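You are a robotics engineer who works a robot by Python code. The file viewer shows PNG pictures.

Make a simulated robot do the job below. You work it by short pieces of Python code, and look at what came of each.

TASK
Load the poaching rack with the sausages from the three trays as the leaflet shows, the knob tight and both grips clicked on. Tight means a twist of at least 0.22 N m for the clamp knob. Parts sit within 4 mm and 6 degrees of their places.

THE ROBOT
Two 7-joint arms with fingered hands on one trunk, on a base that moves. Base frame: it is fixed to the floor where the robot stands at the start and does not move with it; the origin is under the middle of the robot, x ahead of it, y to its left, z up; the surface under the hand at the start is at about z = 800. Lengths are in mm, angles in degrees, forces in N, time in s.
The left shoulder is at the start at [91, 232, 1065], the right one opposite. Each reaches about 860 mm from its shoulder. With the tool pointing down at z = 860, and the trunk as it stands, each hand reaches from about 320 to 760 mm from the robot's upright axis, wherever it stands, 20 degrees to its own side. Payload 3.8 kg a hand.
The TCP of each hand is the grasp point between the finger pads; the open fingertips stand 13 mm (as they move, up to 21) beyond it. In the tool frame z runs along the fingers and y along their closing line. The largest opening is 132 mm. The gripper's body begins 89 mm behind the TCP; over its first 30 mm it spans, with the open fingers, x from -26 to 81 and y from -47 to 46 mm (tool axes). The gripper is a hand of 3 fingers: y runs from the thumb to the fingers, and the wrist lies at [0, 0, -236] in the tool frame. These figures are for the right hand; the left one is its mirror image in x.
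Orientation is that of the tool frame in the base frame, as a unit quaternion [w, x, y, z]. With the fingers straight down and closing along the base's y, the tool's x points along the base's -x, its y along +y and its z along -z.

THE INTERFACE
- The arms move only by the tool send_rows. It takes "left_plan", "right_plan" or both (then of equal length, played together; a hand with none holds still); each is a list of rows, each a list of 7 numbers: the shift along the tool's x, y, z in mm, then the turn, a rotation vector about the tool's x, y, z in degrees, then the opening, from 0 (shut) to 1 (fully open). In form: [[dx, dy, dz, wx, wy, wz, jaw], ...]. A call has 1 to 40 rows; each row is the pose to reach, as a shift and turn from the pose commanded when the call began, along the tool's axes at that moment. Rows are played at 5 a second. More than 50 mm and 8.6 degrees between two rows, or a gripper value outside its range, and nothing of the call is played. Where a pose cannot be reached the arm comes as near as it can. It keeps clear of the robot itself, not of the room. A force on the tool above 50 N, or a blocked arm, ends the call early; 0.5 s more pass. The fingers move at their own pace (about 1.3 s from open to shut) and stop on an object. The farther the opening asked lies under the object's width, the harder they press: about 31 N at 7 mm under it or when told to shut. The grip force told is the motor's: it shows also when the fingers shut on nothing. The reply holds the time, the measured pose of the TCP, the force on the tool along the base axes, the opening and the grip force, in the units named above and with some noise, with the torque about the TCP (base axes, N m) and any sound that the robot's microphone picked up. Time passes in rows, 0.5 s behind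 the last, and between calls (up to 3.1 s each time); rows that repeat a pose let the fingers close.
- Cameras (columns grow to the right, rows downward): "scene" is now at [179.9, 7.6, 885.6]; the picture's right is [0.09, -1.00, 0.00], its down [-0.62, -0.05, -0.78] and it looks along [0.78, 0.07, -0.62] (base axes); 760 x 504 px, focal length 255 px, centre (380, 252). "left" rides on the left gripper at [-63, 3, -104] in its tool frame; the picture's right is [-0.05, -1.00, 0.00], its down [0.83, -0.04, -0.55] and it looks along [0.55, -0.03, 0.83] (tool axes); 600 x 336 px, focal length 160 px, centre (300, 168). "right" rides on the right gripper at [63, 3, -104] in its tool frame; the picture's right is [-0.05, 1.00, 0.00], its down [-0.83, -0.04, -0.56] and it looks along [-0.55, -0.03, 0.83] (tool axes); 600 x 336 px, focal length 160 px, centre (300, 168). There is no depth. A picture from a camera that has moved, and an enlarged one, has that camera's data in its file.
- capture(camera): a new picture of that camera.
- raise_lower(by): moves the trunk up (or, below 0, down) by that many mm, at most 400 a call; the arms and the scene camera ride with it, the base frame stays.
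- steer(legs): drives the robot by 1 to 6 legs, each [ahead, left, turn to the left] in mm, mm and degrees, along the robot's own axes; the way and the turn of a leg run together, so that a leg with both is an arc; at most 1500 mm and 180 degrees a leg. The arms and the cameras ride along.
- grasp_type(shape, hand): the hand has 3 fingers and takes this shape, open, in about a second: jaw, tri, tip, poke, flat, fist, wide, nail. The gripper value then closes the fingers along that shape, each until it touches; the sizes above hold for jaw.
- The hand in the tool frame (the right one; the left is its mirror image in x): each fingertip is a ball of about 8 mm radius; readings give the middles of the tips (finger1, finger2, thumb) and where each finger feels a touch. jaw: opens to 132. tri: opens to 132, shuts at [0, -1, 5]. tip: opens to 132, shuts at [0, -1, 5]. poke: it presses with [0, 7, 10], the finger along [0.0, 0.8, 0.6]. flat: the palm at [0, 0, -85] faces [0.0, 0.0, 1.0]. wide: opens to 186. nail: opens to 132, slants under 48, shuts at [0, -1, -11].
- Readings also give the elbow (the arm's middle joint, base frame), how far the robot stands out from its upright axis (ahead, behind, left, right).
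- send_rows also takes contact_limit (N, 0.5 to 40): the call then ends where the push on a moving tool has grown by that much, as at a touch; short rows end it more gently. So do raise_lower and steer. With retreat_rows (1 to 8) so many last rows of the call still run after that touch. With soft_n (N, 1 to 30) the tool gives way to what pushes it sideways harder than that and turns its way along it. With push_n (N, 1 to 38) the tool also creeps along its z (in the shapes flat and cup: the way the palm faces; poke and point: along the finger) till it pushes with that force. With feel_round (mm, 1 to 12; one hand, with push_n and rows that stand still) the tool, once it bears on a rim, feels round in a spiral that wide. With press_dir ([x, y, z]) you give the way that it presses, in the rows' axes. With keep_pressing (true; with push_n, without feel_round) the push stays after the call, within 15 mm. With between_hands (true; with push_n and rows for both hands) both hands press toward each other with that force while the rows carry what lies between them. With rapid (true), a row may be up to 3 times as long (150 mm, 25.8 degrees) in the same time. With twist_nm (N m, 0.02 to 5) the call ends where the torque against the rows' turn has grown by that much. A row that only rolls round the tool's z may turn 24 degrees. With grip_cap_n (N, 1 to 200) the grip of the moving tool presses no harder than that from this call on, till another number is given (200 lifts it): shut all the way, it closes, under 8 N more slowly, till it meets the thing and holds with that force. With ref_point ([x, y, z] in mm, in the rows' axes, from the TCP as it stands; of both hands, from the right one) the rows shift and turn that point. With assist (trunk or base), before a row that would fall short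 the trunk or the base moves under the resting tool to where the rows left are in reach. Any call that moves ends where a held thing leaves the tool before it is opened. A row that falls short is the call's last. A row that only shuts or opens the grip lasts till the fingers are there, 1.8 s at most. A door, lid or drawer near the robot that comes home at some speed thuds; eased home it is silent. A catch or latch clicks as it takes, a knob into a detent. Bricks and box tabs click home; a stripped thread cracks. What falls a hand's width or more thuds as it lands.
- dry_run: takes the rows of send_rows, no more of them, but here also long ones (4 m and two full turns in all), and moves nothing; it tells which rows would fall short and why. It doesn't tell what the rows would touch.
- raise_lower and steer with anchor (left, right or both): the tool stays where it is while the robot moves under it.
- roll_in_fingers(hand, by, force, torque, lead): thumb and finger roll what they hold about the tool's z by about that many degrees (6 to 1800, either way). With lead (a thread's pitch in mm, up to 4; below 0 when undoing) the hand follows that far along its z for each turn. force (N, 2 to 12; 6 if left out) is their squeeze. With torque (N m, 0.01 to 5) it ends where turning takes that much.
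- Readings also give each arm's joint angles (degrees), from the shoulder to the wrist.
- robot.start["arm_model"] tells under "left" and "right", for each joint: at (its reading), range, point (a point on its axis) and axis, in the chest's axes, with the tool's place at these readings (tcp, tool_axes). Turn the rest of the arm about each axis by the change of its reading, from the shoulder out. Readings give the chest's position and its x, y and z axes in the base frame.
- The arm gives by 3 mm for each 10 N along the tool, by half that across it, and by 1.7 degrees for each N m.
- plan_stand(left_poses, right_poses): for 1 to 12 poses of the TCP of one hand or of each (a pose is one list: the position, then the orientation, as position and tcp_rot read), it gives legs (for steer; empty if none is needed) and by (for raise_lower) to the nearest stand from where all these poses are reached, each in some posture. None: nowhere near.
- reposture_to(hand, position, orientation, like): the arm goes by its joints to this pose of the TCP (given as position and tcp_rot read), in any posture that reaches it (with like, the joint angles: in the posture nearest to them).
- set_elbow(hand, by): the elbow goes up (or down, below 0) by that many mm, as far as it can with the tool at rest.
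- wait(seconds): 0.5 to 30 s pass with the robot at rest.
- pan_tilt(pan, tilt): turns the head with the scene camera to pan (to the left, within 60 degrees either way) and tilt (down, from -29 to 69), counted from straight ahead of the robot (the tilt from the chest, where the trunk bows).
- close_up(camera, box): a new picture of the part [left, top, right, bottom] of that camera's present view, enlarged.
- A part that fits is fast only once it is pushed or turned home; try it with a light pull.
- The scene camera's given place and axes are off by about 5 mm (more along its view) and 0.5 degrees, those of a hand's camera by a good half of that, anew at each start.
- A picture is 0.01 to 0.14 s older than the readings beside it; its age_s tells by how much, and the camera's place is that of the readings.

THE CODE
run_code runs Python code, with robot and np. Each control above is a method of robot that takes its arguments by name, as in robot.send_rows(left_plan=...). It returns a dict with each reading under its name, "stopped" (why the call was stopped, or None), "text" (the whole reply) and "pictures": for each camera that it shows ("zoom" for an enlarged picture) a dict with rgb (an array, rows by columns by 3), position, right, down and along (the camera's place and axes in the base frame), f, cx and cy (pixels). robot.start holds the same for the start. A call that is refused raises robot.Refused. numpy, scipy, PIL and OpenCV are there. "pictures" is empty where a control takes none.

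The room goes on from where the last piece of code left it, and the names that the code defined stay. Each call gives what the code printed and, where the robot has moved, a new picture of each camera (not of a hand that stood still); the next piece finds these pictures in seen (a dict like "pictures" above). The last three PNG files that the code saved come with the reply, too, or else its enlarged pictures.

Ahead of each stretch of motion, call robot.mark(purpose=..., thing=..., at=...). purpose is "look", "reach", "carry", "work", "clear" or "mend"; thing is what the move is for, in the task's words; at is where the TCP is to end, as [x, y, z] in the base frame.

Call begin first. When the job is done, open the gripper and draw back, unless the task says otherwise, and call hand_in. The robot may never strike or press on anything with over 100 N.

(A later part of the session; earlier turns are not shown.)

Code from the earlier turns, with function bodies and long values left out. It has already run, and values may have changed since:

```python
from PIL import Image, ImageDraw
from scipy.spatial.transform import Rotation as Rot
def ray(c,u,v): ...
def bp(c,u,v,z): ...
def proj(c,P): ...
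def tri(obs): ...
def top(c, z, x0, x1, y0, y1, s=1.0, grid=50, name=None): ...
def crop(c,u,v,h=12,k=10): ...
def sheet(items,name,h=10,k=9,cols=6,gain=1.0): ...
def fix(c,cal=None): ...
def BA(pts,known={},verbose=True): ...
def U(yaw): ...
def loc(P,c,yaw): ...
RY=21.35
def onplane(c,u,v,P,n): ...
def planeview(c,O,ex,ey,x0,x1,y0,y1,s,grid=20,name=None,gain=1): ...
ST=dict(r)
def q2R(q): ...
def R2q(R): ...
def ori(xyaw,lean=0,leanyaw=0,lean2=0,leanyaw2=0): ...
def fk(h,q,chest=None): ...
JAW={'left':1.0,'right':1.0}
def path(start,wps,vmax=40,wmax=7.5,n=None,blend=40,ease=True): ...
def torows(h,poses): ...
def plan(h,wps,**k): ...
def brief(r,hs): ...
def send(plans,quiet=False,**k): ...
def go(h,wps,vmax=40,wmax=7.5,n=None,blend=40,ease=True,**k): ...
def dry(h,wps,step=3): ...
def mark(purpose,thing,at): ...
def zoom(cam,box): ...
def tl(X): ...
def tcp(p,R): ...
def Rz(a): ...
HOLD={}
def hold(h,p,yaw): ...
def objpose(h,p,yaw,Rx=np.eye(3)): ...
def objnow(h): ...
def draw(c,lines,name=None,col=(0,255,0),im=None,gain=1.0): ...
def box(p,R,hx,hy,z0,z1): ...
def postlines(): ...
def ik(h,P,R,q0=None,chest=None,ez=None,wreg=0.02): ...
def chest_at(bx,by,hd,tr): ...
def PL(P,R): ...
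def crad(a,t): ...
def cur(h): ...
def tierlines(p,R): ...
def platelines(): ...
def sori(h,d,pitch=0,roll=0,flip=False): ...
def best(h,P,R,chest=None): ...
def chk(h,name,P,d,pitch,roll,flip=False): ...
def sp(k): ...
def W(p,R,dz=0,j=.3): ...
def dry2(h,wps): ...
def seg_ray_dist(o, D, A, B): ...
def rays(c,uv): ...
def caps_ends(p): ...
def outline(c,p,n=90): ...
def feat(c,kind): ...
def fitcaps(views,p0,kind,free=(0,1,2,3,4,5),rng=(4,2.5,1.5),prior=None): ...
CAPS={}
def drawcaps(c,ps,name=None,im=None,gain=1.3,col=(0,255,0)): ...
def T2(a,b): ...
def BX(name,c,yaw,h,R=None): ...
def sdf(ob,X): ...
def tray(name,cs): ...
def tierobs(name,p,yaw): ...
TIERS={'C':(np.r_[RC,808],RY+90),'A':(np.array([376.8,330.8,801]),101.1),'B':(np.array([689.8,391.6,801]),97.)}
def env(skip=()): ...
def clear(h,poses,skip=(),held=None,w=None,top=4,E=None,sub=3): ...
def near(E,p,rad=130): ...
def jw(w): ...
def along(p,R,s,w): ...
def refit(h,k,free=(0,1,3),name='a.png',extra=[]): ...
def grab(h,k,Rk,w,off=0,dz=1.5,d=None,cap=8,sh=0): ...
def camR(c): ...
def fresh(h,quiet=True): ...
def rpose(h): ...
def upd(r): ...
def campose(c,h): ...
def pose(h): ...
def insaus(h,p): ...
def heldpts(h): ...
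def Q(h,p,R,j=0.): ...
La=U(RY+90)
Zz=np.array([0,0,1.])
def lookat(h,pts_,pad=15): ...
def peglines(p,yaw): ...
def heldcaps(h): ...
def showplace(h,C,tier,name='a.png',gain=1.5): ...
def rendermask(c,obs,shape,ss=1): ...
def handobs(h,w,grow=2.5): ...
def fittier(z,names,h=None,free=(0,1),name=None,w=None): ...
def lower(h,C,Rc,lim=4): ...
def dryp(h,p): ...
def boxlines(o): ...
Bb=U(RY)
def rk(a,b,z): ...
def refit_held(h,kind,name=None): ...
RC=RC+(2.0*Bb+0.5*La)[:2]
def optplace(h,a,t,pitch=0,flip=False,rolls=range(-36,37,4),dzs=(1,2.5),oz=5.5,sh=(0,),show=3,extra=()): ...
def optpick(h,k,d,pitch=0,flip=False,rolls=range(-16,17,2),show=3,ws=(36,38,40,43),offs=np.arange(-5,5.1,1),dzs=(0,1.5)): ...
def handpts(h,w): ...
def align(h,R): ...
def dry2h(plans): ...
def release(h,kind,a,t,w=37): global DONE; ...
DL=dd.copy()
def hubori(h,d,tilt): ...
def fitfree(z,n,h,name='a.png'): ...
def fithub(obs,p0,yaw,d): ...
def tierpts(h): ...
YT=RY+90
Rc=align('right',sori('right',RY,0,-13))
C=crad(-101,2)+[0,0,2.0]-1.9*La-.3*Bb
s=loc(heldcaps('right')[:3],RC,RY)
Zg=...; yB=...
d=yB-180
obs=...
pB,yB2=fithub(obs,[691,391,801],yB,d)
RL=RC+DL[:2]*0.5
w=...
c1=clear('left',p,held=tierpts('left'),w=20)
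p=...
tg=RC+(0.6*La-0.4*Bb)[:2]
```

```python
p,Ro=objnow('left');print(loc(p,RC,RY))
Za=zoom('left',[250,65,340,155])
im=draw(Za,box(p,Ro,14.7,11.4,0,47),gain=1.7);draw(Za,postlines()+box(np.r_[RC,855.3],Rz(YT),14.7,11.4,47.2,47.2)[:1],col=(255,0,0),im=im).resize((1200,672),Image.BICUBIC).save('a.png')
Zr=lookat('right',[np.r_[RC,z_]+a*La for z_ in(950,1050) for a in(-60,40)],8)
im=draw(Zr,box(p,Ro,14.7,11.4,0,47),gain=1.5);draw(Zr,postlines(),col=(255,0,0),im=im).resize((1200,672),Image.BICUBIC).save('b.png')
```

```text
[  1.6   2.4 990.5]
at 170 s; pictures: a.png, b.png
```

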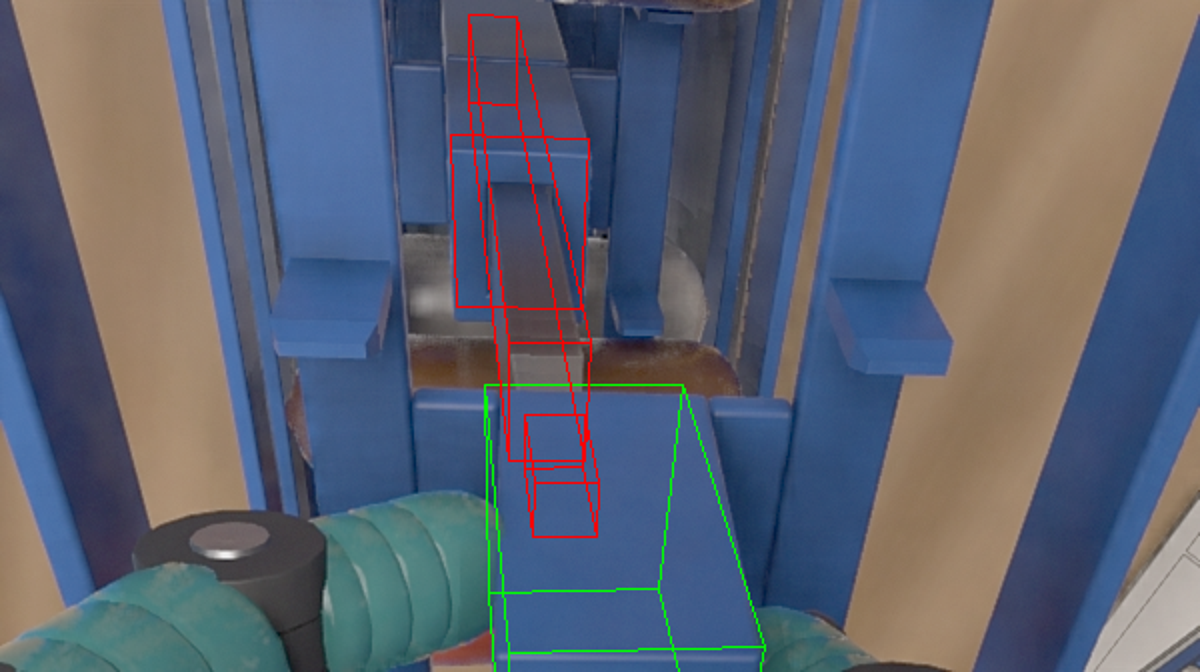

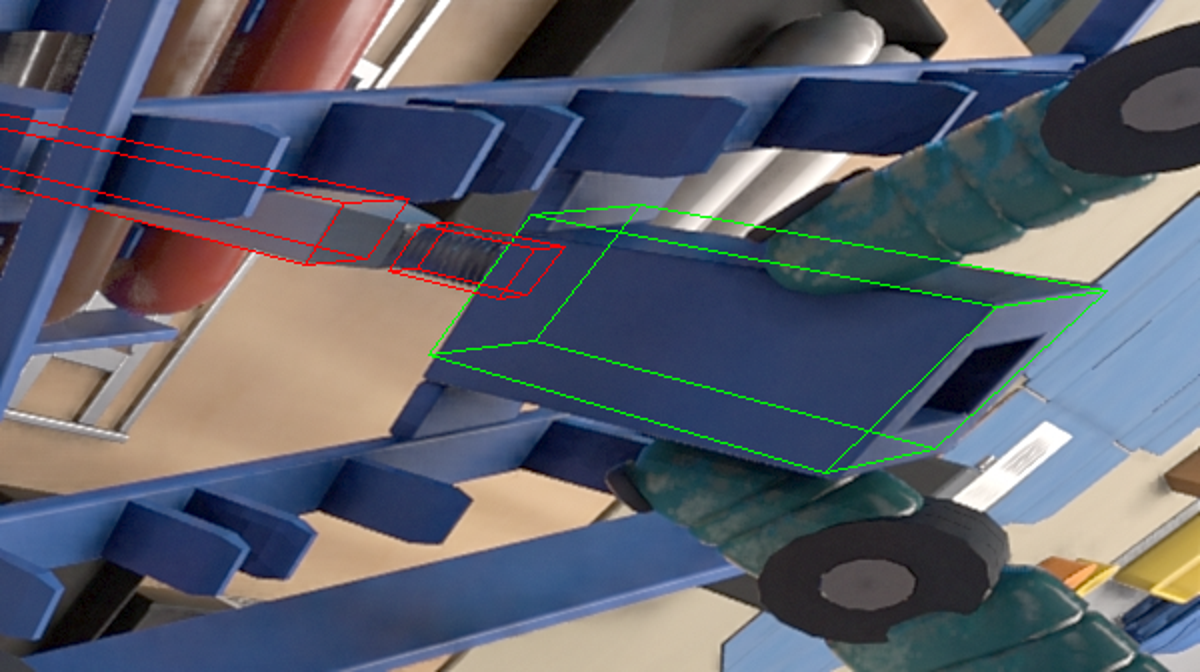

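```python
P,R=pose('left')
Rtrue=Rot.from_rotvec(np.radians(-1.8)*La).as_matrix()@Ro   # top leans toward -b
print('top offset b',(Rtrue[:,2]*47)@Bb)
ptrue=p+2.3*Bb-1.0*La
HOLD['left']=(R.T@(ptrue-P),R.T@Rtrue)
tg=RC+(-1.8*La-0.4*Bb)[:2]
mark('mend','third blue tier',objpose('left',[*tg,903],YT)[0])
r=go('left',[(*objpose('left',[*(ptrue[:2]*.6+tg*.4),993],YT),0),(*objpose('left',[*tg,993],YT),0),(*objpose('left',[*tg,898],YT),0)],vmax=5,blend=1,ease=False,contact_limit=7)
print(loc(objnow('left')[0],RC,RY))
```

```text
top offset b -1.6072079701086426
t=174.7 stopped=stopped in row 21 (left hand): the force on the tool changed by as much as was asked; the commanded pose now lies on the row's line, as far along as the tool got
 left: pos [396.2, -257.4, 940.8] F [1.2, -0.2, 1.6] M [0.01, 0.01, -0.02] w 18.7 gf 21.5 q [148.3, 6.3, -96.7, 73.2, -64.5, 63.4, 114.8]
 left joints allow a turn about the tool's z of: [290.0, -80.0] | stopped in row 21 (left hand): the force on the tool changed by as much as was asked; the commanded pose now lies on the row's line, as far along as the tool got | left_touch: [[-11.8, 12.5, 6.4], [11.6, 12.6, 4.7], [0.3, -11.9, 3.5]]
  err left [ 0.2 -1.6  6.4] [-0.1  0.1  0.2]
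[ -0.8  -3.4 904.4]
at 175 s; pictures: scene, left
```

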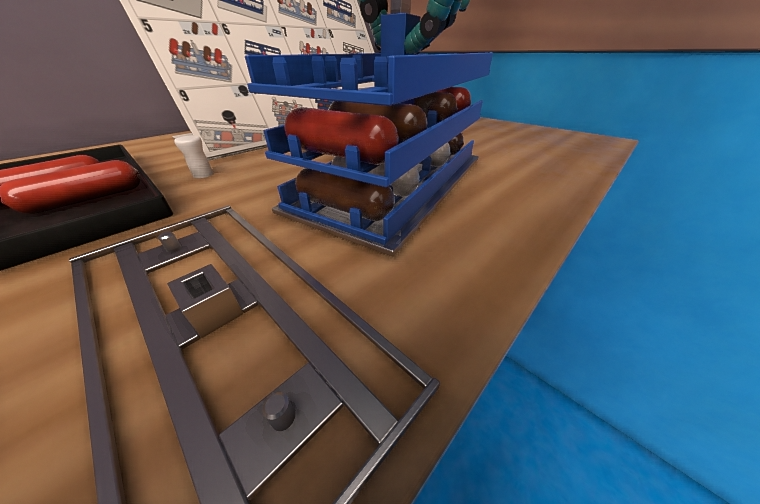

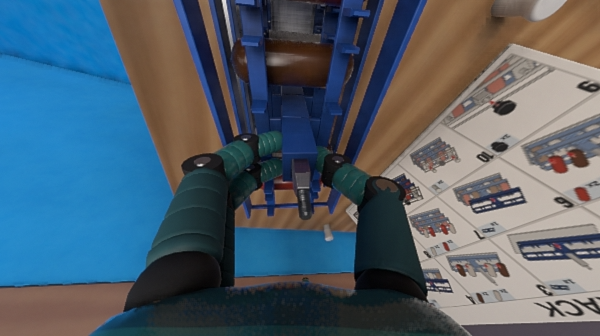

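```python
TIERS['B']=(np.r_[RC,902.8],RY+90)
k='R2';dk=CAPS[k][3]-180
o=optpick('left',k,dk,0,False,rolls=(-8,-11,-14),ws=(37,39),dzs=(2,3.5),offs=np.arange(-3,3.1,1),show=2)
Rl=sori('left',dk,0,o[1]);Gl=CAPS[k][:3]+[0,0,2.5]
P,R=pose('left')
w=[(P+[0,0,30]+12*La,R,jw(38)),(P+[0,0,75]+70*La,R,jw(39)),(np.array([520,-20,990.]),Rl,jw(39)),along(Gl,Rl,100,39),along(Gl,Rl,45,39)]
p=path((P,R,jw(37)),w,blend=40);c1=clear('left',p);print(len(p),c1)
if dryp('left',p+[along(Gl,Rl,0,39)]) and c1[0][0]>2:
    mark('clear','third blue tier',w[0][0])
    r=send({'left':[(P,R,jw(38))]},quiet=True)
    mark('reach','red sausage',tcp(Gl,Rl))
    r=go('left',w,blend=40)
    p,z=refit('left',k);print(fitcaps([z],p,'R',free=(0,1,2,3)))
    p3,e,n=fitcaps([z],CAPS['R3'],'R',free=(0,1,3));print(CAPS['R3'],p3,e,n)
    drawcaps(z,[p,p3],'a.png',gain=2)
    Zs=zoom('scene',[240,0,510,260]);im=None
    for t in 'CAB': im=draw(Zs,tierlines(TIERS[t][0]+[-1.9,-1.2,0],Rz(YT)),im=im,gain=1.4)
    im.save('b.png')
```

```text
left R2 pitch 0 flip False [(0.73, -14.0, 37.0, -2.0, 3.5, 'R2'), (0.7, -14.0, 39.0, -3.0, 3.5, 'R2')]
14 [(5.0, 'tBhub', 'th0.0', 953), (10.8, 'post', 'th0.5', 953), (12.9, 'stud', 'th0.5', 960), (15.8, 'tBpeg', 'f20.0', 953)]
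dry: every row is in reach
t=179.2 stopped=None
 left: pos [547.2, 31.9, 871.3] F [-0.6, 0.3, -0.5] M [-0.02, 0.03, -0.02] w 38.9 gf 0.0 q [135.5, 41.5, -109.6, 95.8, -81.7, 61.9, 87.8]
 left joints allow a turn about the tool's z of: [260.0, -100.0]
  err left [-0.8 -1.1 -0.2] [-0.1  0.4 -0.4]
R2 was [559.3  34.8 821.   99. ] now [561.1  33.1 821.   98.3  16.   34.5] 0.32 90
(array([560.76,  33.33, 822.29,  98.41,  16.  ,  34.5 ,   0.  ]), 0.18084177446569072, 90)
[605.93  65.02 821.   102.98  16.    34.5    0.  ] [605.56  63.34 821.   103.01  16.    34.5    0.  ] 0.12351220566983301 75
at 179 s; pictures: scene, left, a.png, b.png
```

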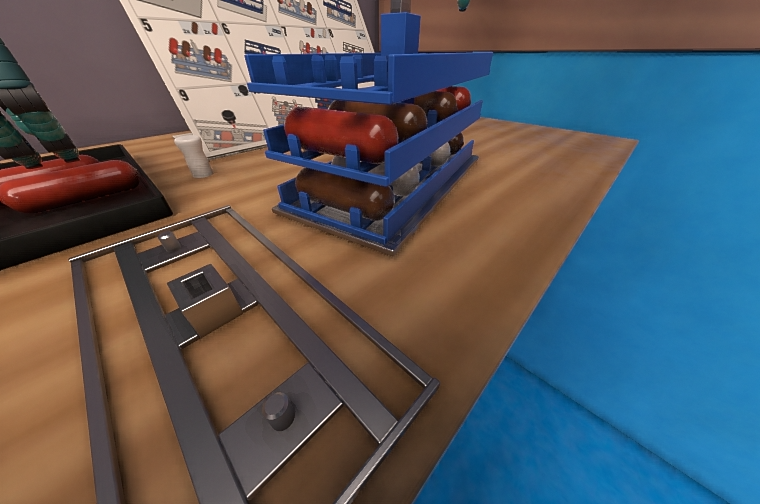

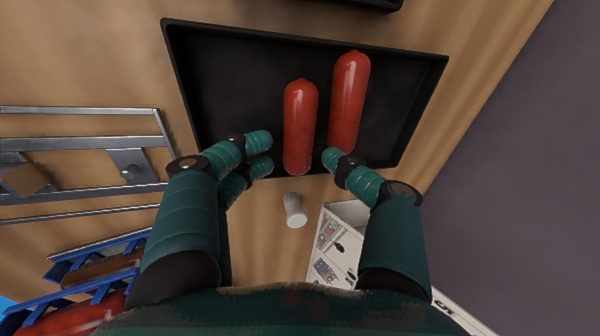

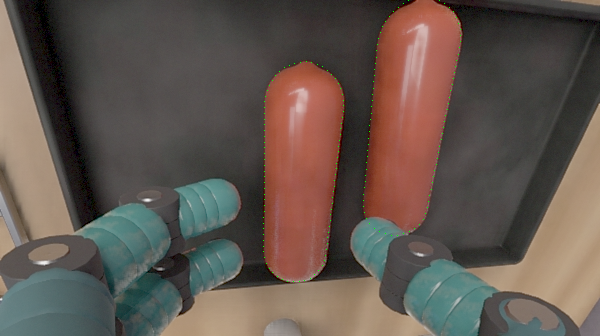

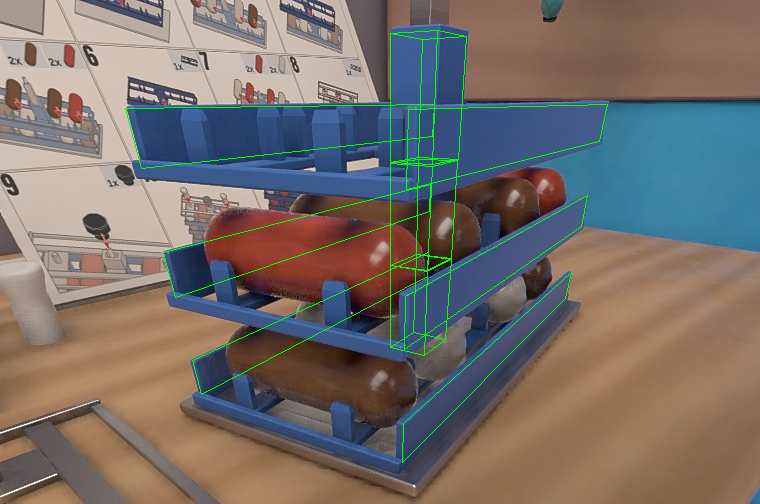

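```python
def crad(a,t): return np.r_[RC,828+48*(t-1)]+a*U(RY+90)
TIERS['A']=(np.r_[RC,856],YT);TIERS['B']=(np.r_[RC,904],YT)
CAPS[k]=p;CAPS[k][:3]=[560.9,33.2,821.8];CAPS['R3']=p3
dk=CAPS[k][3]-180;Rl=sori('left',dk,0,-14)
r=grab('left',k,Rl,39,off=-2,dz=3,d=dk)
p,z=refit('left',k,free=(0,1,2,3),name=None);insaus('left',p);CAPS.pop(k)
Rc=align('left',sori('left',RY,0,27,True));C=crad(48,3)+[0,0,2.0]+DL*.8
P,R=pose('left')
w=[(P-42*R[:,2],R,0),Q('left',[500,15,960],sori('left',-115,0,2)),Q('left',[385,-110,1005],sori('left',RY+10,0,24,True)),Q('left',C+14*La+42*Zz,Rc)]
pl=plan('left',w,blend=45);p2=path(pl[-1],[Q('left',C+14*Zz,Rc),Q('left',C,Rc)],vmax=14,blend=8)
c1=clear('left',pl[1:],held=heldpts('left'),w=29,top=4);print(len(pl),c1);print(clear('left',p2,held=heldpts('left'),w=29,top=6))
if dryp('left',pl+p2) and c1[0][0]>8 and 25<ST['left_width']<32:
    mark('carry','red sausage',Q('left',C,Rc)[0])
    r=send({'left':pl})
    z=showplace('left',C,'B',name='b.png');dd,dy=fittier(z,['C','A','B'],'left')
```

```text
clear [(-0.4, 'R3', 'nail', 829), (2.4, 'R2', 'th0.0', 829), (2.4, 'Rtfloor', 'nail', 829), (5.9, 'table', 'nail', 829)]
t=180.6 stopped=None
 left: pos [558.8, 33.0, 829.8] F [0.3, 0.3, 0.4] M [-0.01, 0.01, 0.0] w 38.9 gf 0.1 q [131.1, 38.9, -111.3, 93.0, -86.0, 58.7, 88.9]
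 left joints allow a turn about the tool's z of: [260.0, -80.0]
  err left [ 0.7 -0.  -0.3] [ 0.1 -0.3  0.4]
t=181.9 stopped=None
 left: pos [558.9, 33.1, 830.2] F [-1.1, -0.3, -0.6] M [0.01, -0.01, 0.0] w 27.6 gf 7.8 q [131.2, 38.9, -111.3, 93.0, -86.0, 58.6, 88.9]
 left joints allow a turn about the tool's z of: [260.0, -80.0] | left_mean force: [0.23, 0.09, 0.2] | left_touch: [[-11.8, 14.8, 7.3], [11.7, 14.8, 6.5], [0.2, -16.6, 5.8]] | right_mean force: [-0.13, 0.16, -0.07]
R2 was [560.9  33.2 821.8  98.3] now [562.6  34.5 820.9  99.4  16.   34.5] 0.24 88
in hand (array([-1.02, -1.88,  9.38]), array([ 1.  , -0.01,  0.  ]))
17 [(21.7, 'Rtwall', 'held', 864), (23.6, 'post', 'nail', 976), (25.0, 'tBpeg', 'nail', 976), (26.8, 'tBpeg', 'held', 976)]
[(-0.5, 'tBpeg', 'held', 934), (0.1, 'tBpeg', 'f10.5', 935), (1.6, 'tBrail', 'held', 934), (3.5, 'tBhub', 'nail', 936), (3.5, 'tBrail', 'nail', 934), (3.8, 'tBside', 'held', 934)]
dry: every row is in reach
t=185.8 stopped=None
 left: pos [371.1, -191.4, 975.3] F [0.0, -0.3, -0.6] M [0.02, 0.01, -0.01] w 27.8 gf 8.1 q [141.6, 29.8, -87.5, 106.6, -83.1, 53.4, 41.1]
 left joints allow a turn about the tool's z of: [210.0, -150.0] | left_touch: [[-12.1, 14.9, 7.5], [11.1, 15.3, 6.1], [0.4, -17.3, 6.0]]
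  err left [-1.6  2.4 -1. ] [0.3 0.1 0. ]
tier shift a,b,z,yaw [-1.13 -3.37  0.    0.  ] cost 0.245 -> 0.05
at 186 s; pictures: scene, left, b.png
```

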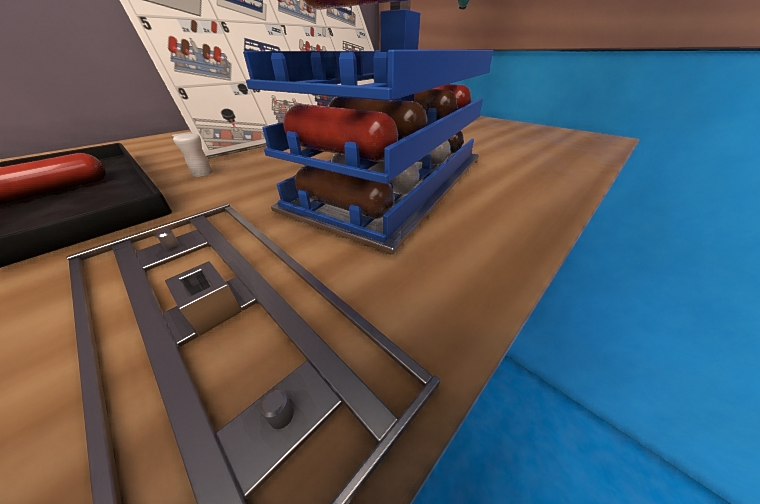

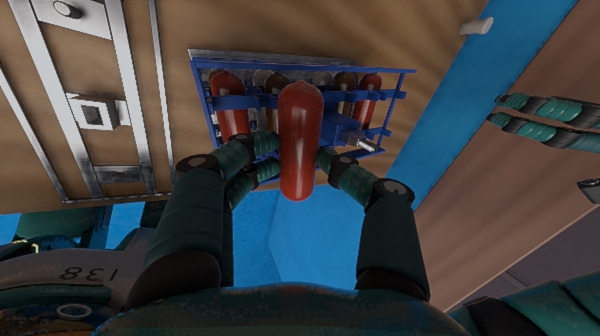

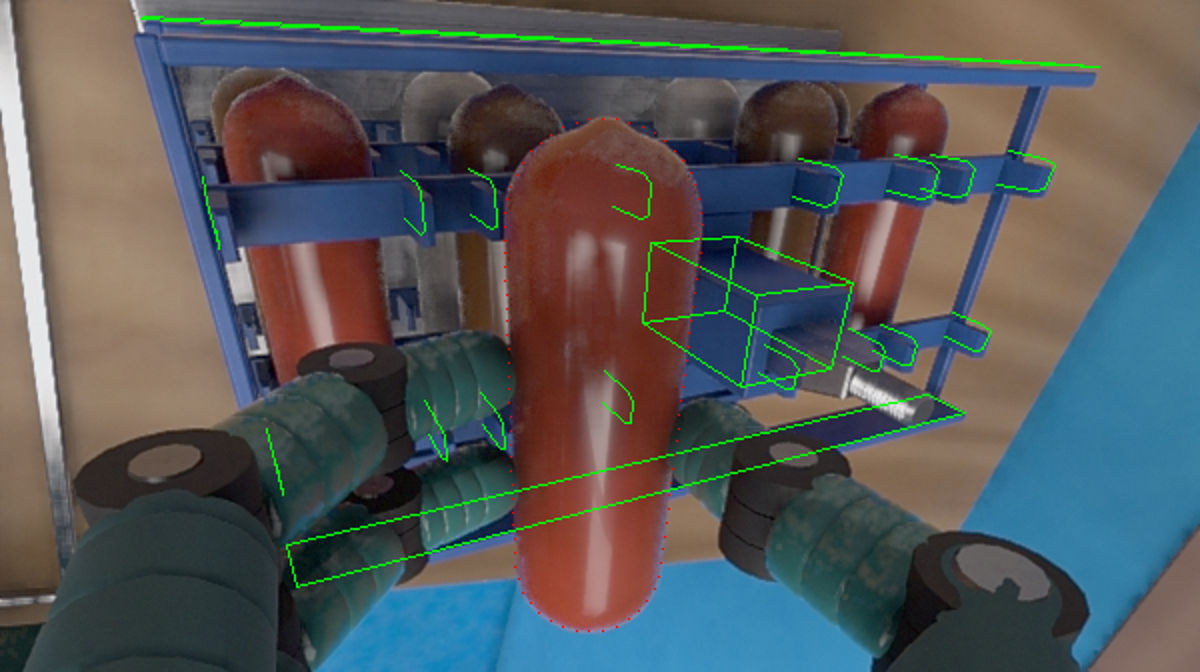

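```python
C=crad(48,3)+[0,0,2.0]-1.6*La-2.4*Bb
r=lower('left',C,Rc)
P,R=pose('left')
k='R3';CAPS[k][2]=821.5
LP=(np.array([460,340,1050.]),sori('left',10,0,12,True),jw(42))
wl=[(P-40*R[:,2],R,jw(38)),(np.array([400,-40,1020.]),R,jw(40)),LP]
pl=path((P,R,jw(37)),wl,blend=50)
for pitch,roll in ((0,10),(6,10),(10,10)):
    Rk=sori('right',CAPS[k][3],pitch,roll);G=CAPS[k][:3]+[0,0,2.5]
    wr=[(rk(-90,130,1000),sori('right',RY+20,4,-10),jw(39)),(rk(80,185,985),sori('right',70,pitch,0),jw(40)),along(G,Rk,100,40),along(G,Rk,45,40)]
    pr=[(*pose('right'),JAW['right'])]*3+plan('right',wr,blend=45)
    print(pitch,roll,len(pl),len(pr),clear('right',pr,top=2),clear('right',[along(G,Rk,0,40)],top=2));dry2h({'left':pl,'right':pr+[along(G,Rk,0,39)]})
```

```text
t=188.2 stopped=None
 left: pos [377.8, -207.5, 936.1] F [-0.2, 0.0, -0.9] M [0.03, -0.01, 0.0] w 27.8 gf 8.3 q [138.6, 25.5, -90.6, 104.3, -89.0, 50.5, 43.6]
 left joints allow a turn about the tool's z of: [210.0, -130.0] | left_touch: [[-11.7, 14.7, 6.0], [10.7, 13.8, 6.8], [0.2, -17.1, 6.2]]
  err left [ 1.1 -0.9  1.2] [-0.1 -0.2  0. ]
sausage at [ -1.7  45.2 927.2]
0 10 17 21 [(30.8, 'R3', 'f10.0', 873), (47.9, 'Rtfloor', 'nail', 873)] [(3.6, 'Rtfloor', 'nail', 829), (3.8, 'R3', 'f10.0', 829)]
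dry: every row is in reach
6 10 17 20 [(29.5, 'R3', 'f10.0', 873), (46.5, 'Rtfloor', 'nail', 873)] [(2.4, 'Rtfloor', 'nail', 829), (3.7, 'R3', 'f10.0', 829)]
dry: every row is in reach
10 10 17 20 [(28.4, 'R3', 'f10.0', 872), (45.3, 'Rtfloor', 'nail', 872)] [(1.6, 'Rtfloor', 'nail', 829), (3.7, 'R3', 'f10.0', 829)]
dry: every row is in reach
at 188 s; pictures: scene, left
```

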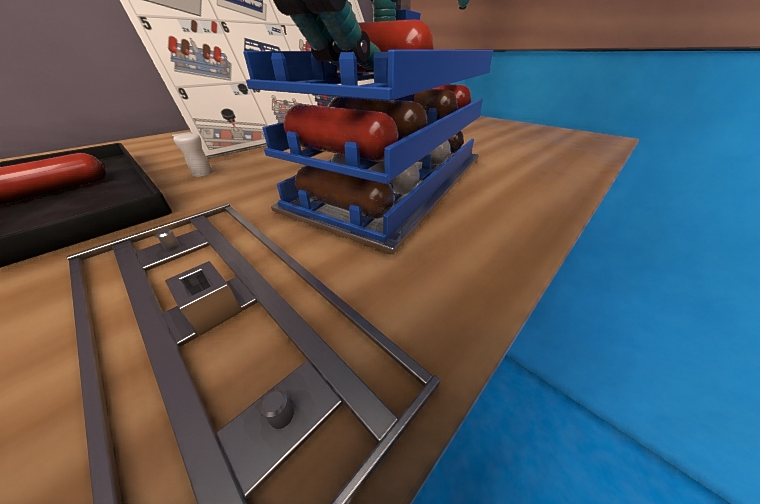

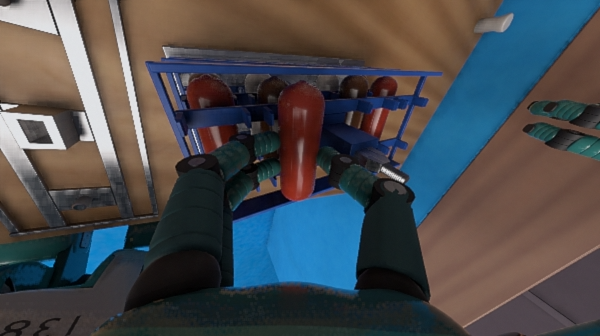

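```python
Rk=sori('right',CAPS[k][3],3,10)
wr=[(rk(-90,130,1000),sori('right',RY+20,4,-10),jw(39)),(rk(80,185,985),sori('right',70,3,0),jw(40)),along(G,Rk,100,41),along(G,Rk,45,41)]
wl[0]=release('left','R',48,3);pl=plan('left',wl,blend=50);pr=[(*pose('right'),JAW['right'])]*3+plan('right',wr,blend=45)
print(clear('left',pl))
mark('reach','red sausage',tcp(G,Rk))
r=send({'left':pl,'right':pr})
p,z=refit('right',k);pz=fitcaps([z],p,'R',free=(0,1,2,3));print(pz)
```

```text
released: w 35.4 F [-0.1, 0.3, -1.1] [] None
[(1.0, 'tBpeg', 'f10.0', 946), (4.3, 'tBhub', 'nail', 946), (6.4, 'Rp9', 'f20.0', 946), (10.0, 'post', 'nail', 946)]
t=194.0 stopped=None
 left: pos [462.1, 339.3, 1047.0] F [-0.3, -0.7, 0.1] M [0.01, 0.0, 0.01] w 40.3 gf 0.1 q [128.9, 99.0, -84.5, 101.8, -60.3, 93.3, -46.5]
 right: pos [596.6, 58.8, 870.8] F [0.6, -0.1, 0.2] M [0.05, -0.03, -0.02] w 38.8 gf 0.1 q [113.8, 26.9, -74.9, 67.4, 84.7, -81.4, -128.1]
 left joints allow a turn about the tool's z of: [120.0, -220.0] | right joints allow a turn about the tool's z of: [300.0, -40.0]
  err left [ 1.   0.2 -2. ] [-0.1 -0.  -0. ]
  err right [-2.4  0.7 -1.7] [-0.1  0.1  0.1]
R3 was [605.6  63.3 821.5 103. ] now [604.5  65.9 821.5 103.2  16.   34.5] 0.13 90
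(array([604.43,  65.61, 822.21, 103.15,  16.  ,  34.5 ,   0.  ]), 0.10241641007320545, 90)
at 194 s; pictures: scene, right, left, a.png
```

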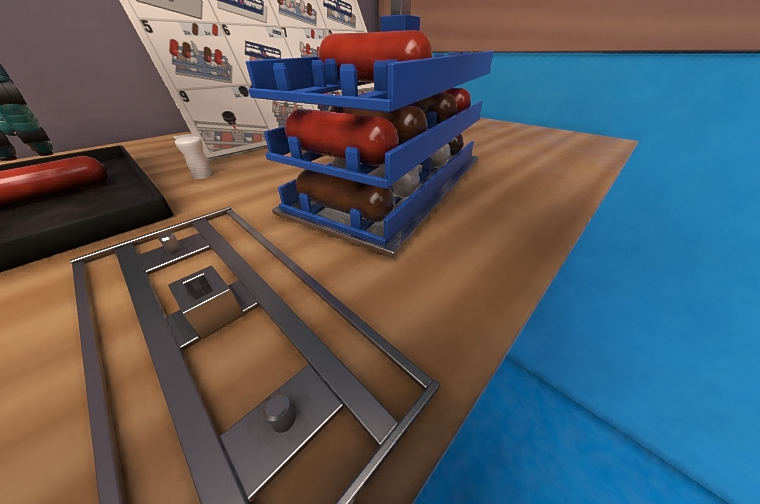

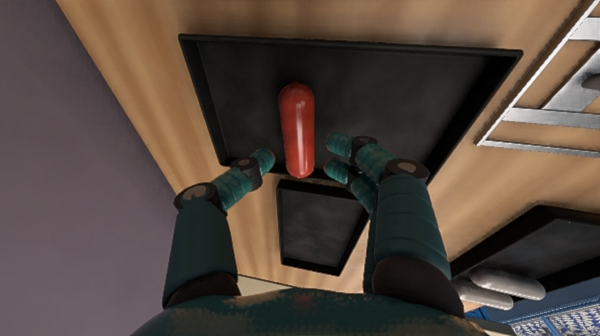

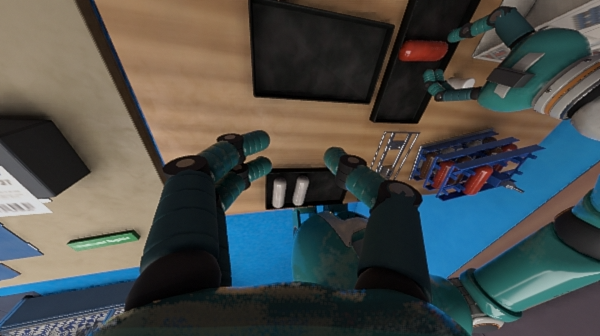

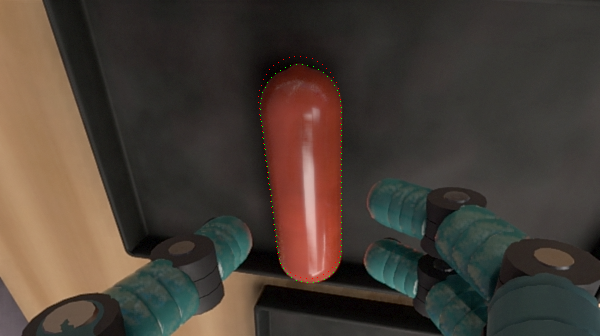

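```python
CAPS[k]=p;CAPS[k][:3]=[604.4,65.7,821.9]
Rk=sori('right',CAPS[k][3],3,10)
r=grab('right',k,Rk,41,off=0,dz=2.5)
p,z=refit('right',k,free=(0,1,2,3),name=None);insaus('right',p);CAPS.pop(k)
Rc=align('right',sori('right',RY,3,-35));C=crad(-48,3)+[0,0,2.5]
P,R=pose('right')
w=[(P-45*R[:,2],R,0),Q('right',[565,-10,965],sori('right',85,3,0)),Q('right',rk(0,140,1005),sori('right',RY+20,3,-20)),Q('right',rk(-98,60,1000),Rc),Q('right',C-16*La+40*Zz,Rc)]
pr=plan('right',w,blend=45);p2=path(pr[-1],[Q('right',C+14*Zz,Rc),Q('right',C,Rc)],vmax=14,blend=8)
c1=clear('right',pr[1:],held=heldpts('right'),w=30,top=4);print(len(pr),c1);print(clear('right',p2,held=heldpts('right'),w=30,top=6))
if dryp('right',pr+p2) and c1[0][0]>8 and 25<ST['right_width']<32:
    mark('carry','red sausage',Q('right',C,Rc)[0])
    r=send({'right':pr})
    z=showplace('right',C,'B',name='b.png');dd,dy=fittier(z,['C','A','B'],'right')
```

```text
clear [(3.3, 'Rtfloor', 'nail', 829), (4.2, 'R3', 'f10.0', 829), (6.8, 'table', 'nail', 829), (33.3, 'Rtwall', 'f20.0', 829)]
t=195.6 stopped=None
 right: pos [604.0, 63.5, 827.5] F [-0.1, 0.4, 0.0] M [0.01, -0.01, 0.0] w 38.8 gf 0.0 q [110.5, 23.7, -76.0, 62.8, 82.1, -78.0, -130.0]
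 right joints allow a turn about the tool's z of: [350.0, -40.0]
  err right [-1.  -1.5 -0.6] [-0.1  0.1  0. ]
t=196.9 stopped=None
 right: pos [604.2, 63.5, 827.4] F [0.2, 0.2, 0.2] M [0.02, 0.02, -0.01] w 28.5 gf 7.5 q [110.5, 23.7, -76.0, 62.8, 82.1, -78.0, -130.0]
 right joints allow a turn about the tool's z of: [350.0, -40.0] | left_mean force: [0.09, -0.04, -0.01] | right_mean force: [-0.27, -0.16, 0.07] | right_touch: [[12.6, 15.3, 6.3], [-12.2, 15.6, 6.1], [-0.7, -17.0, 6.6]]
R3 was [604.4  65.7 821.9 103.2] now [604.2  64.3 821.  103.5  16.   34.5] 0.15 90
in hand (array([ 0.18, -0.18,  7.4 ]), array([ 1.  , -0.01, -0.05]))
18 [(25.0, 'tBpeg', 'held', 973), (26.1, 'tBpeg', 'nail', 976), (26.6, 'post', 'nail', 973), (27.7, 'Rtwall', 'held', 867)]
[(1.2, 'tBpeg', 'held', 933), (2.1, 'tBrail', 'held', 933), (3.8, 'tBhub', 'nail', 936), (5.4, 'tBside', 'held', 933), (10.5, 'post', 'f11.0', 936), (10.6, 'tBpeg', 'th0.75', 933)]
dry: every row is in reach
t=201.0 stopped=None
 right: pos [425.1, -317.5, 970.2] F [-0.1, 0.1, -0.6] M [0.03, 0.01, 0.01] w 28.4 gf 7.7 q [87.1, 101.5, -58.3, 100.2, 137.9, -85.6, -89.1]
 right joints allow a turn about the tool's z of: [260.0, -80.0] | right_touch: [[11.9, 16.3, 7.4], [-12.6, 15.9, 6.5], [0.2, -17.2, 6.1]]
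  err right [ 3.2  0.8 -0.8] [ 0.3 -0.   0.1]
tier shift a,b,z,yaw [-1.66  0.45  0.    0.  ] cost 0.112 -> 0.067
at 201 s; pictures: scene, right, b.png
```

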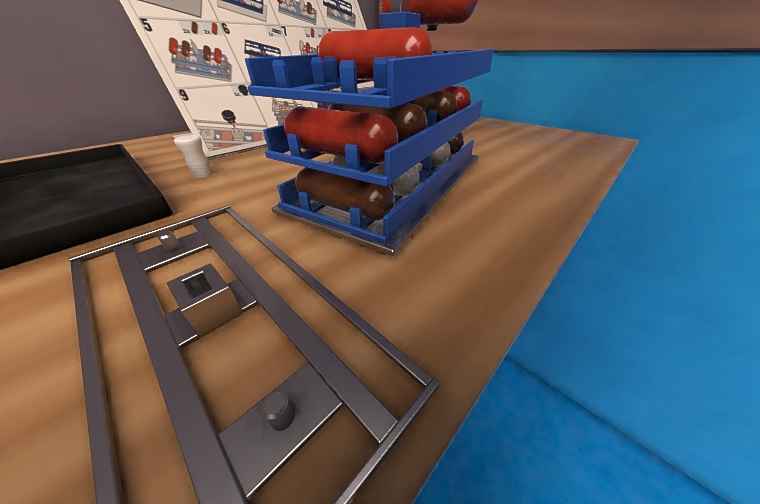

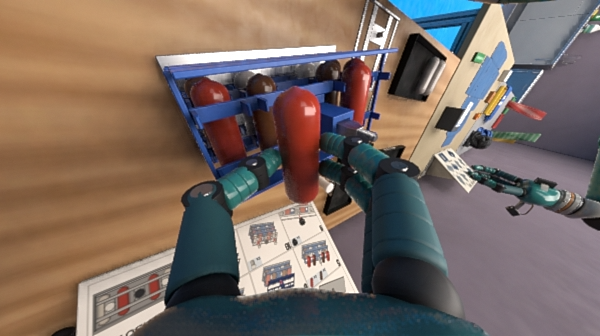

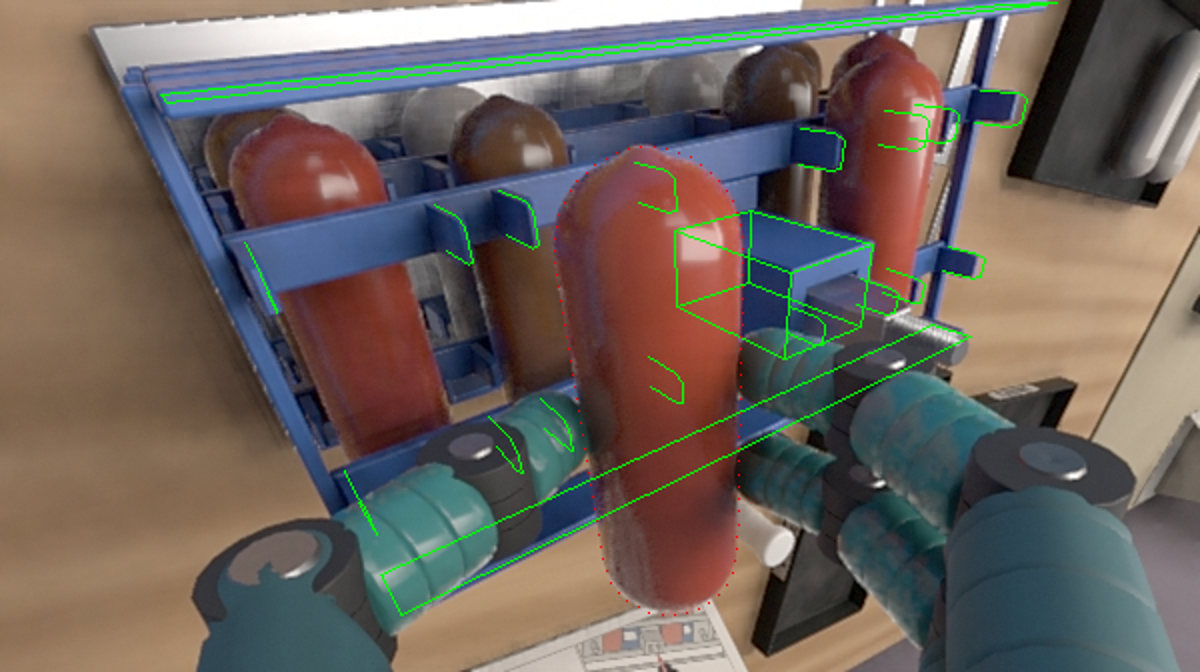

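```python
C=crad(-48,3)+[0,0,2.7]-0.6*La+.2*Bb
r=lower('right',C,Rc)
P,R=pose('right')
k='W3';CAPS[k][2]=821
o=optpick('right',k,CAPS[k][3],0,rolls=(-6,-9,-12),ws=(37,39),dzs=(2,3),offs=np.arange(-2,2.1,1),show=1)
Rk=sori('right',CAPS[k][3],0,o[1]);G=CAPS[k][:3]+[0,0,2.5]
w=[(P-40*R[:,2],R,jw(38)),(rk(-70,5,1028),sori('right',RY,0,-30),jw(39)),(rk(70,0,1032),sori('right',RY,0,-25),jw(40)),(np.array([262,170,950.]),Rk,jw(40)),along(G,Rk,45,40)]
p=path((P,R,jw(37)),w,blend=45);c1=clear('right',p[1:]);print(len(p),c1);ok=dryp('right',p+[along(G,Rk,0,39)])
```

```text
t=203.2 stopped=None
 right: pos [416.8, -304.2, 932.4] F [0.3, 0.0, -0.6] M [-0.03, 0.02, 0.01] w 28.3 gf 7.9 q [83.0, 101.3, -59.6, 104.9, 136.4, -78.7, -89.8]
 right joints allow a turn about the tool's z of: [260.0, -80.0] | right_touch: [[12.1, 16.1, 6.2], [-11.5, 15.6, 5.9], [0.0, -17.2, 5.3]]
  err right [-0.   1.5  1.3] [ 0.3 -0.1  0. ]
sausage at [  0.8 -47.2 928. ]
right W3 pitch 0 flip False [(2.88, -6.0, 39.0, 0.0, 2.0, 'W3')]
21 [(11.0, 'stud', 'nail', 1031), (22.0, 'tBpeg', 'nail', 966), (25.6, 'post', 'nail', 966), (29.1, 'tBhub', 'nail', 966)]
dry: every row is in reach
at 203 s; pictures: scene, right
```

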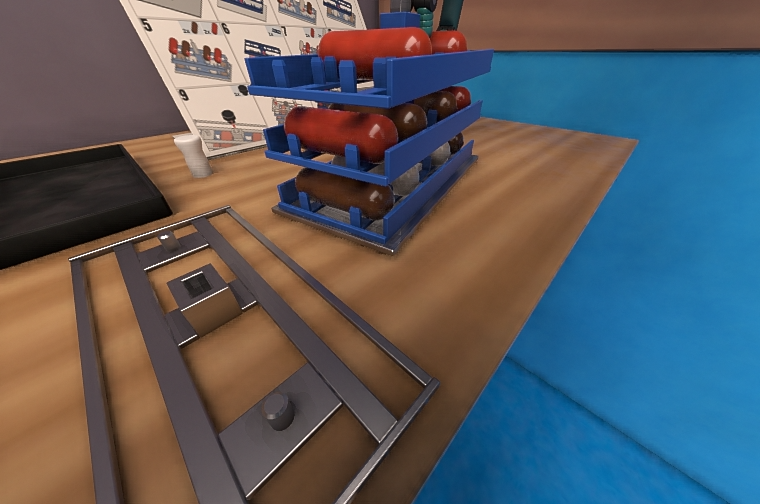

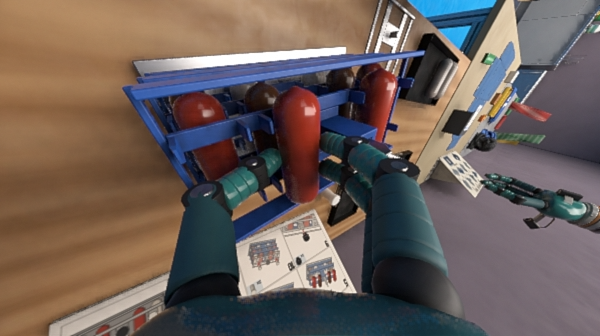

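```python
w[1]=(rk(-75,5,1042),sori('right',RY,0,-30),jw(39));w[2]=(rk(70,0,1044),sori('right',RY,0,-25),jw(40))
Rk=sori('right',CAPS[k][3],0,-9);w[3]=(w[3][0],Rk,jw(40));w[4]=along(G,Rk,45,40)
p=path((P,R,jw(37)),w,blend=45);c1=clear('right',p[1:]);print(len(p),c1)
if dryp('right',p+[along(G,Rk,0,39)]):
    w[0]=release('right','R',-48,3)
    mark('reach','white sausage',tcp(G,Rk))
    r=go('right',w,blend=45)
    p,z=refit('right',k);pz=fitcaps([z],p,'W',free=(0,1,2,3));print(pz)
    p4,e,n=fitcaps([z],CAPS['W4'],'W',free=(0,1,3));print(CAPS['W4'],p4,e,n)
```

```text
21 [(22.6, 'tBpeg', 'nail', 967), (23.6, 'stud', 'nail', 1043), (26.3, 'post', 'nail', 967), (30.3, 'tBhub', 'nail', 967)]
dry: every row is in reach
released: w 34.7 F [-0.2, 0.5, -0.1] [] None
t=208.7 stopped=None
 right: pos [232.5, 221.4, 866.3] F [0.6, 0.0, 0.7] M [0.01, -0.04, -0.01] w 38.3 gf 0.1 q [132.0, 4.8, -82.6, 99.8, 95.1, -69.6, 32.4]
 right joints allow a turn about the tool's z of: [140.0, -200.0]
  err right [ 0.8 -1.2 -6. ] [-0.4  0.  -0.2]
W3 was [232.3 230.2 821.    0.6] now [232.6 229.1 821.    2.1  16.   34.5] 0.12 90
(array([232.77, 229.2 , 820.54,   2.09,  16.  ,  34.5 ,   0.  ]), 0.1311601706727945, 90)
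[222.9  291.09 820.7    5.06  16.    34.5    0.  ] [223.77 288.62 820.7    4.45  16.    34.5    0.  ] 0.1512440748833601 64
at 209 s; pictures: scene, right, a.png
```

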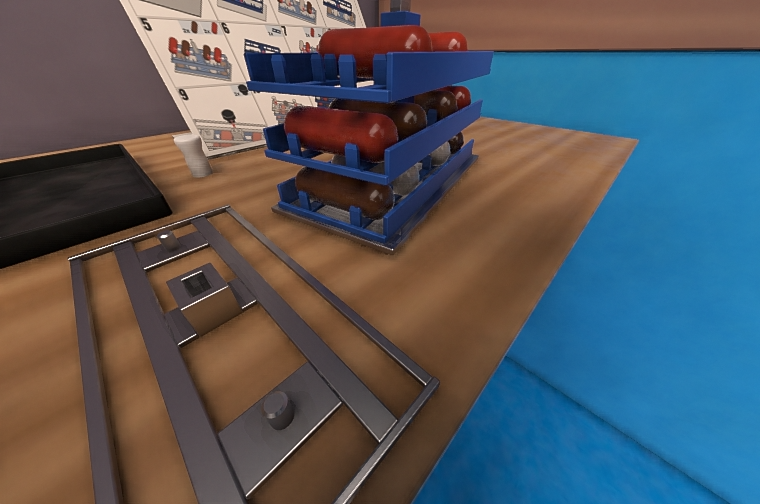

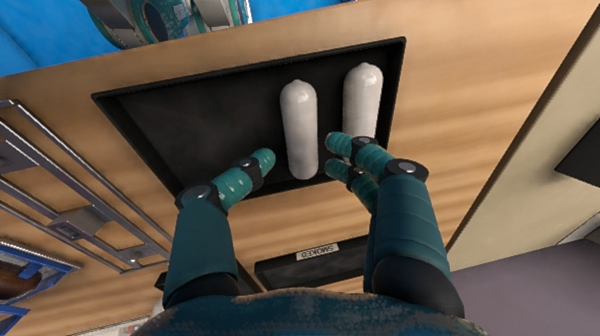

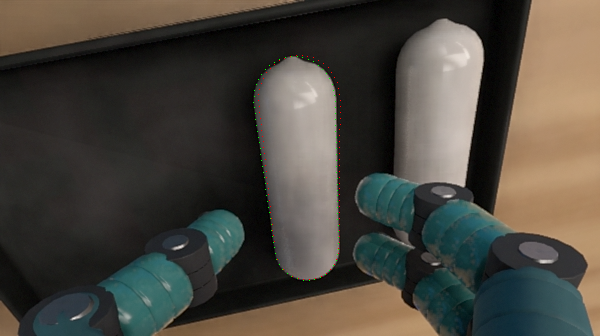

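```python
CAPS[k]=p;CAPS[k][:3]=[232.7,229.2,820.7];CAPS['W4']=p4
Rk=sori('right',CAPS[k][3],0,-9)
r=grab('right',k,Rk,40,off=-0.5,dz=2.5)
p,z=refit('right',k,free=(0,1,2,3),name=None);insaus('right',p);CAPS.pop(k)
Rc=align('right',sori('right',RY,0,7));C=crad(101,3)+[0,0,2.0]
P,R=pose('right')
w=[(P-45*R[:,2],R,0),Q('right',[270,140,955],sori('right',8,0,-5)),Q('right',C+55*La+72*Zz,Rc),Q('right',C+5*La+42*Zz,Rc)]
pr=plan('right',w,blend=45);p2=path(pr[-1],[Q('right',C+14*Zz,Rc),Q('right',C,Rc)],vmax=14,blend=8)
c1=clear('right',pr[1:],held=heldpts('right'),w=30,top=4);print(len(pr),c1);print(clear('right',p2,held=heldpts('right'),w=30,top=6))
if dryp('right',pr+p2) and c1[0][0]>8 and 25<ST['right_width']<32:
    mark('carry','white sausage',Q('right',C,Rc)[0])
    r=send({'right':pr})
    z=showplace('right',C,'B',name='b.png');dd,dy=fittier(z,['C','A','B'],'right')
```

```text
clear [(2.9, 'Wtfloor', 'nail', 828), (4.1, 'W3', 'f20.0', 828), (6.3, 'W4', 'nail', 828), (6.4, 'table', 'nail', 828)]
t=210.2 stopped=None
 right: pos [232.6, 227.6, 827.0] F [0.0, -1.6, -0.1] M [-0.02, 0.0, -0.02] w 38.3 gf 0.0 q [129.4, 2.2, -86.9, 98.1, 91.3, -66.1, 31.1]
 right joints allow a turn about the tool's z of: [140.0, -200.0]
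  err right [ 1.2 -0.6  0.7] [ 0.  -0.2  0.1]
t=211.4 stopped=None
 right: pos [232.6, 227.4, 827.2] F [1.0, 0.2, 0.4] M [0.06, 0.0, 0.01] w 28.9 gf 7.6 q [129.4, 2.2, -86.9, 98.2, 91.3, -66.1, 31.2]
 right joints allow a turn about the tool's z of: [140.0, -200.0] | left_mean force: [-0.04, -0.16, -0.09] | right_mean force: [0.05, 0.02, 0.1] | right_touch: [[10.7, 17.6, 5.0], [-12.0, 17.5, 5.4], [0.1, -15.7, 5.2]]
W3 was [232.7 229.2 820.7   2.1] now [233.6 228.2 821.4   2.9  16.   34.5] 0.13 83
in hand (array([ 0.33, -0.1 ,  7.41]), array([ 1.  , -0.01, -0.01]))
15 [(28.2, 'tBpeg', 'held', 975), (29.8, 'Wtwall', 'held', 865), (30.7, 'tBside', 'held', 975), (32.1, 'Rp9', 'nail', 975)]
[(1.2, 'tBpeg', 'held', 933), (1.6, 'tBrail', 'held', 933), (2.3, 'tBpeg', 'f20.0', 933), (4.3, 'Rp9', 'nail', 933), (5.4, 'tBside', 'held', 933), (6.9, 'tBend', 'nail', 933)]
dry: every row is in reach
t=214.8 stopped=None
 right: pos [359.4, -154.7, 974.2] F [0.0, -0.2, -0.8] M [0.02, -0.02, -0.01] w 29.0 gf 8.4 q [122.0, 70.0, -70.0, 132.5, 109.4, -96.3, -19.8]
 right joints allow a turn about the tool's z of: [200.0, -150.0] | right_touch: [[11.2, 16.5, 5.8], [-11.6, 16.3, 5.8], [0.1, -15.7, 5.3]]
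  err right [-1.7  1.1 -0.7] [ 0.2  0.4 -0.3]
tier shift a,b,z,yaw [ 0.07 -0.45  0.    0.  ] cost 0.078 -> 0.074
at 215 s; pictures: scene, right, b.png
```

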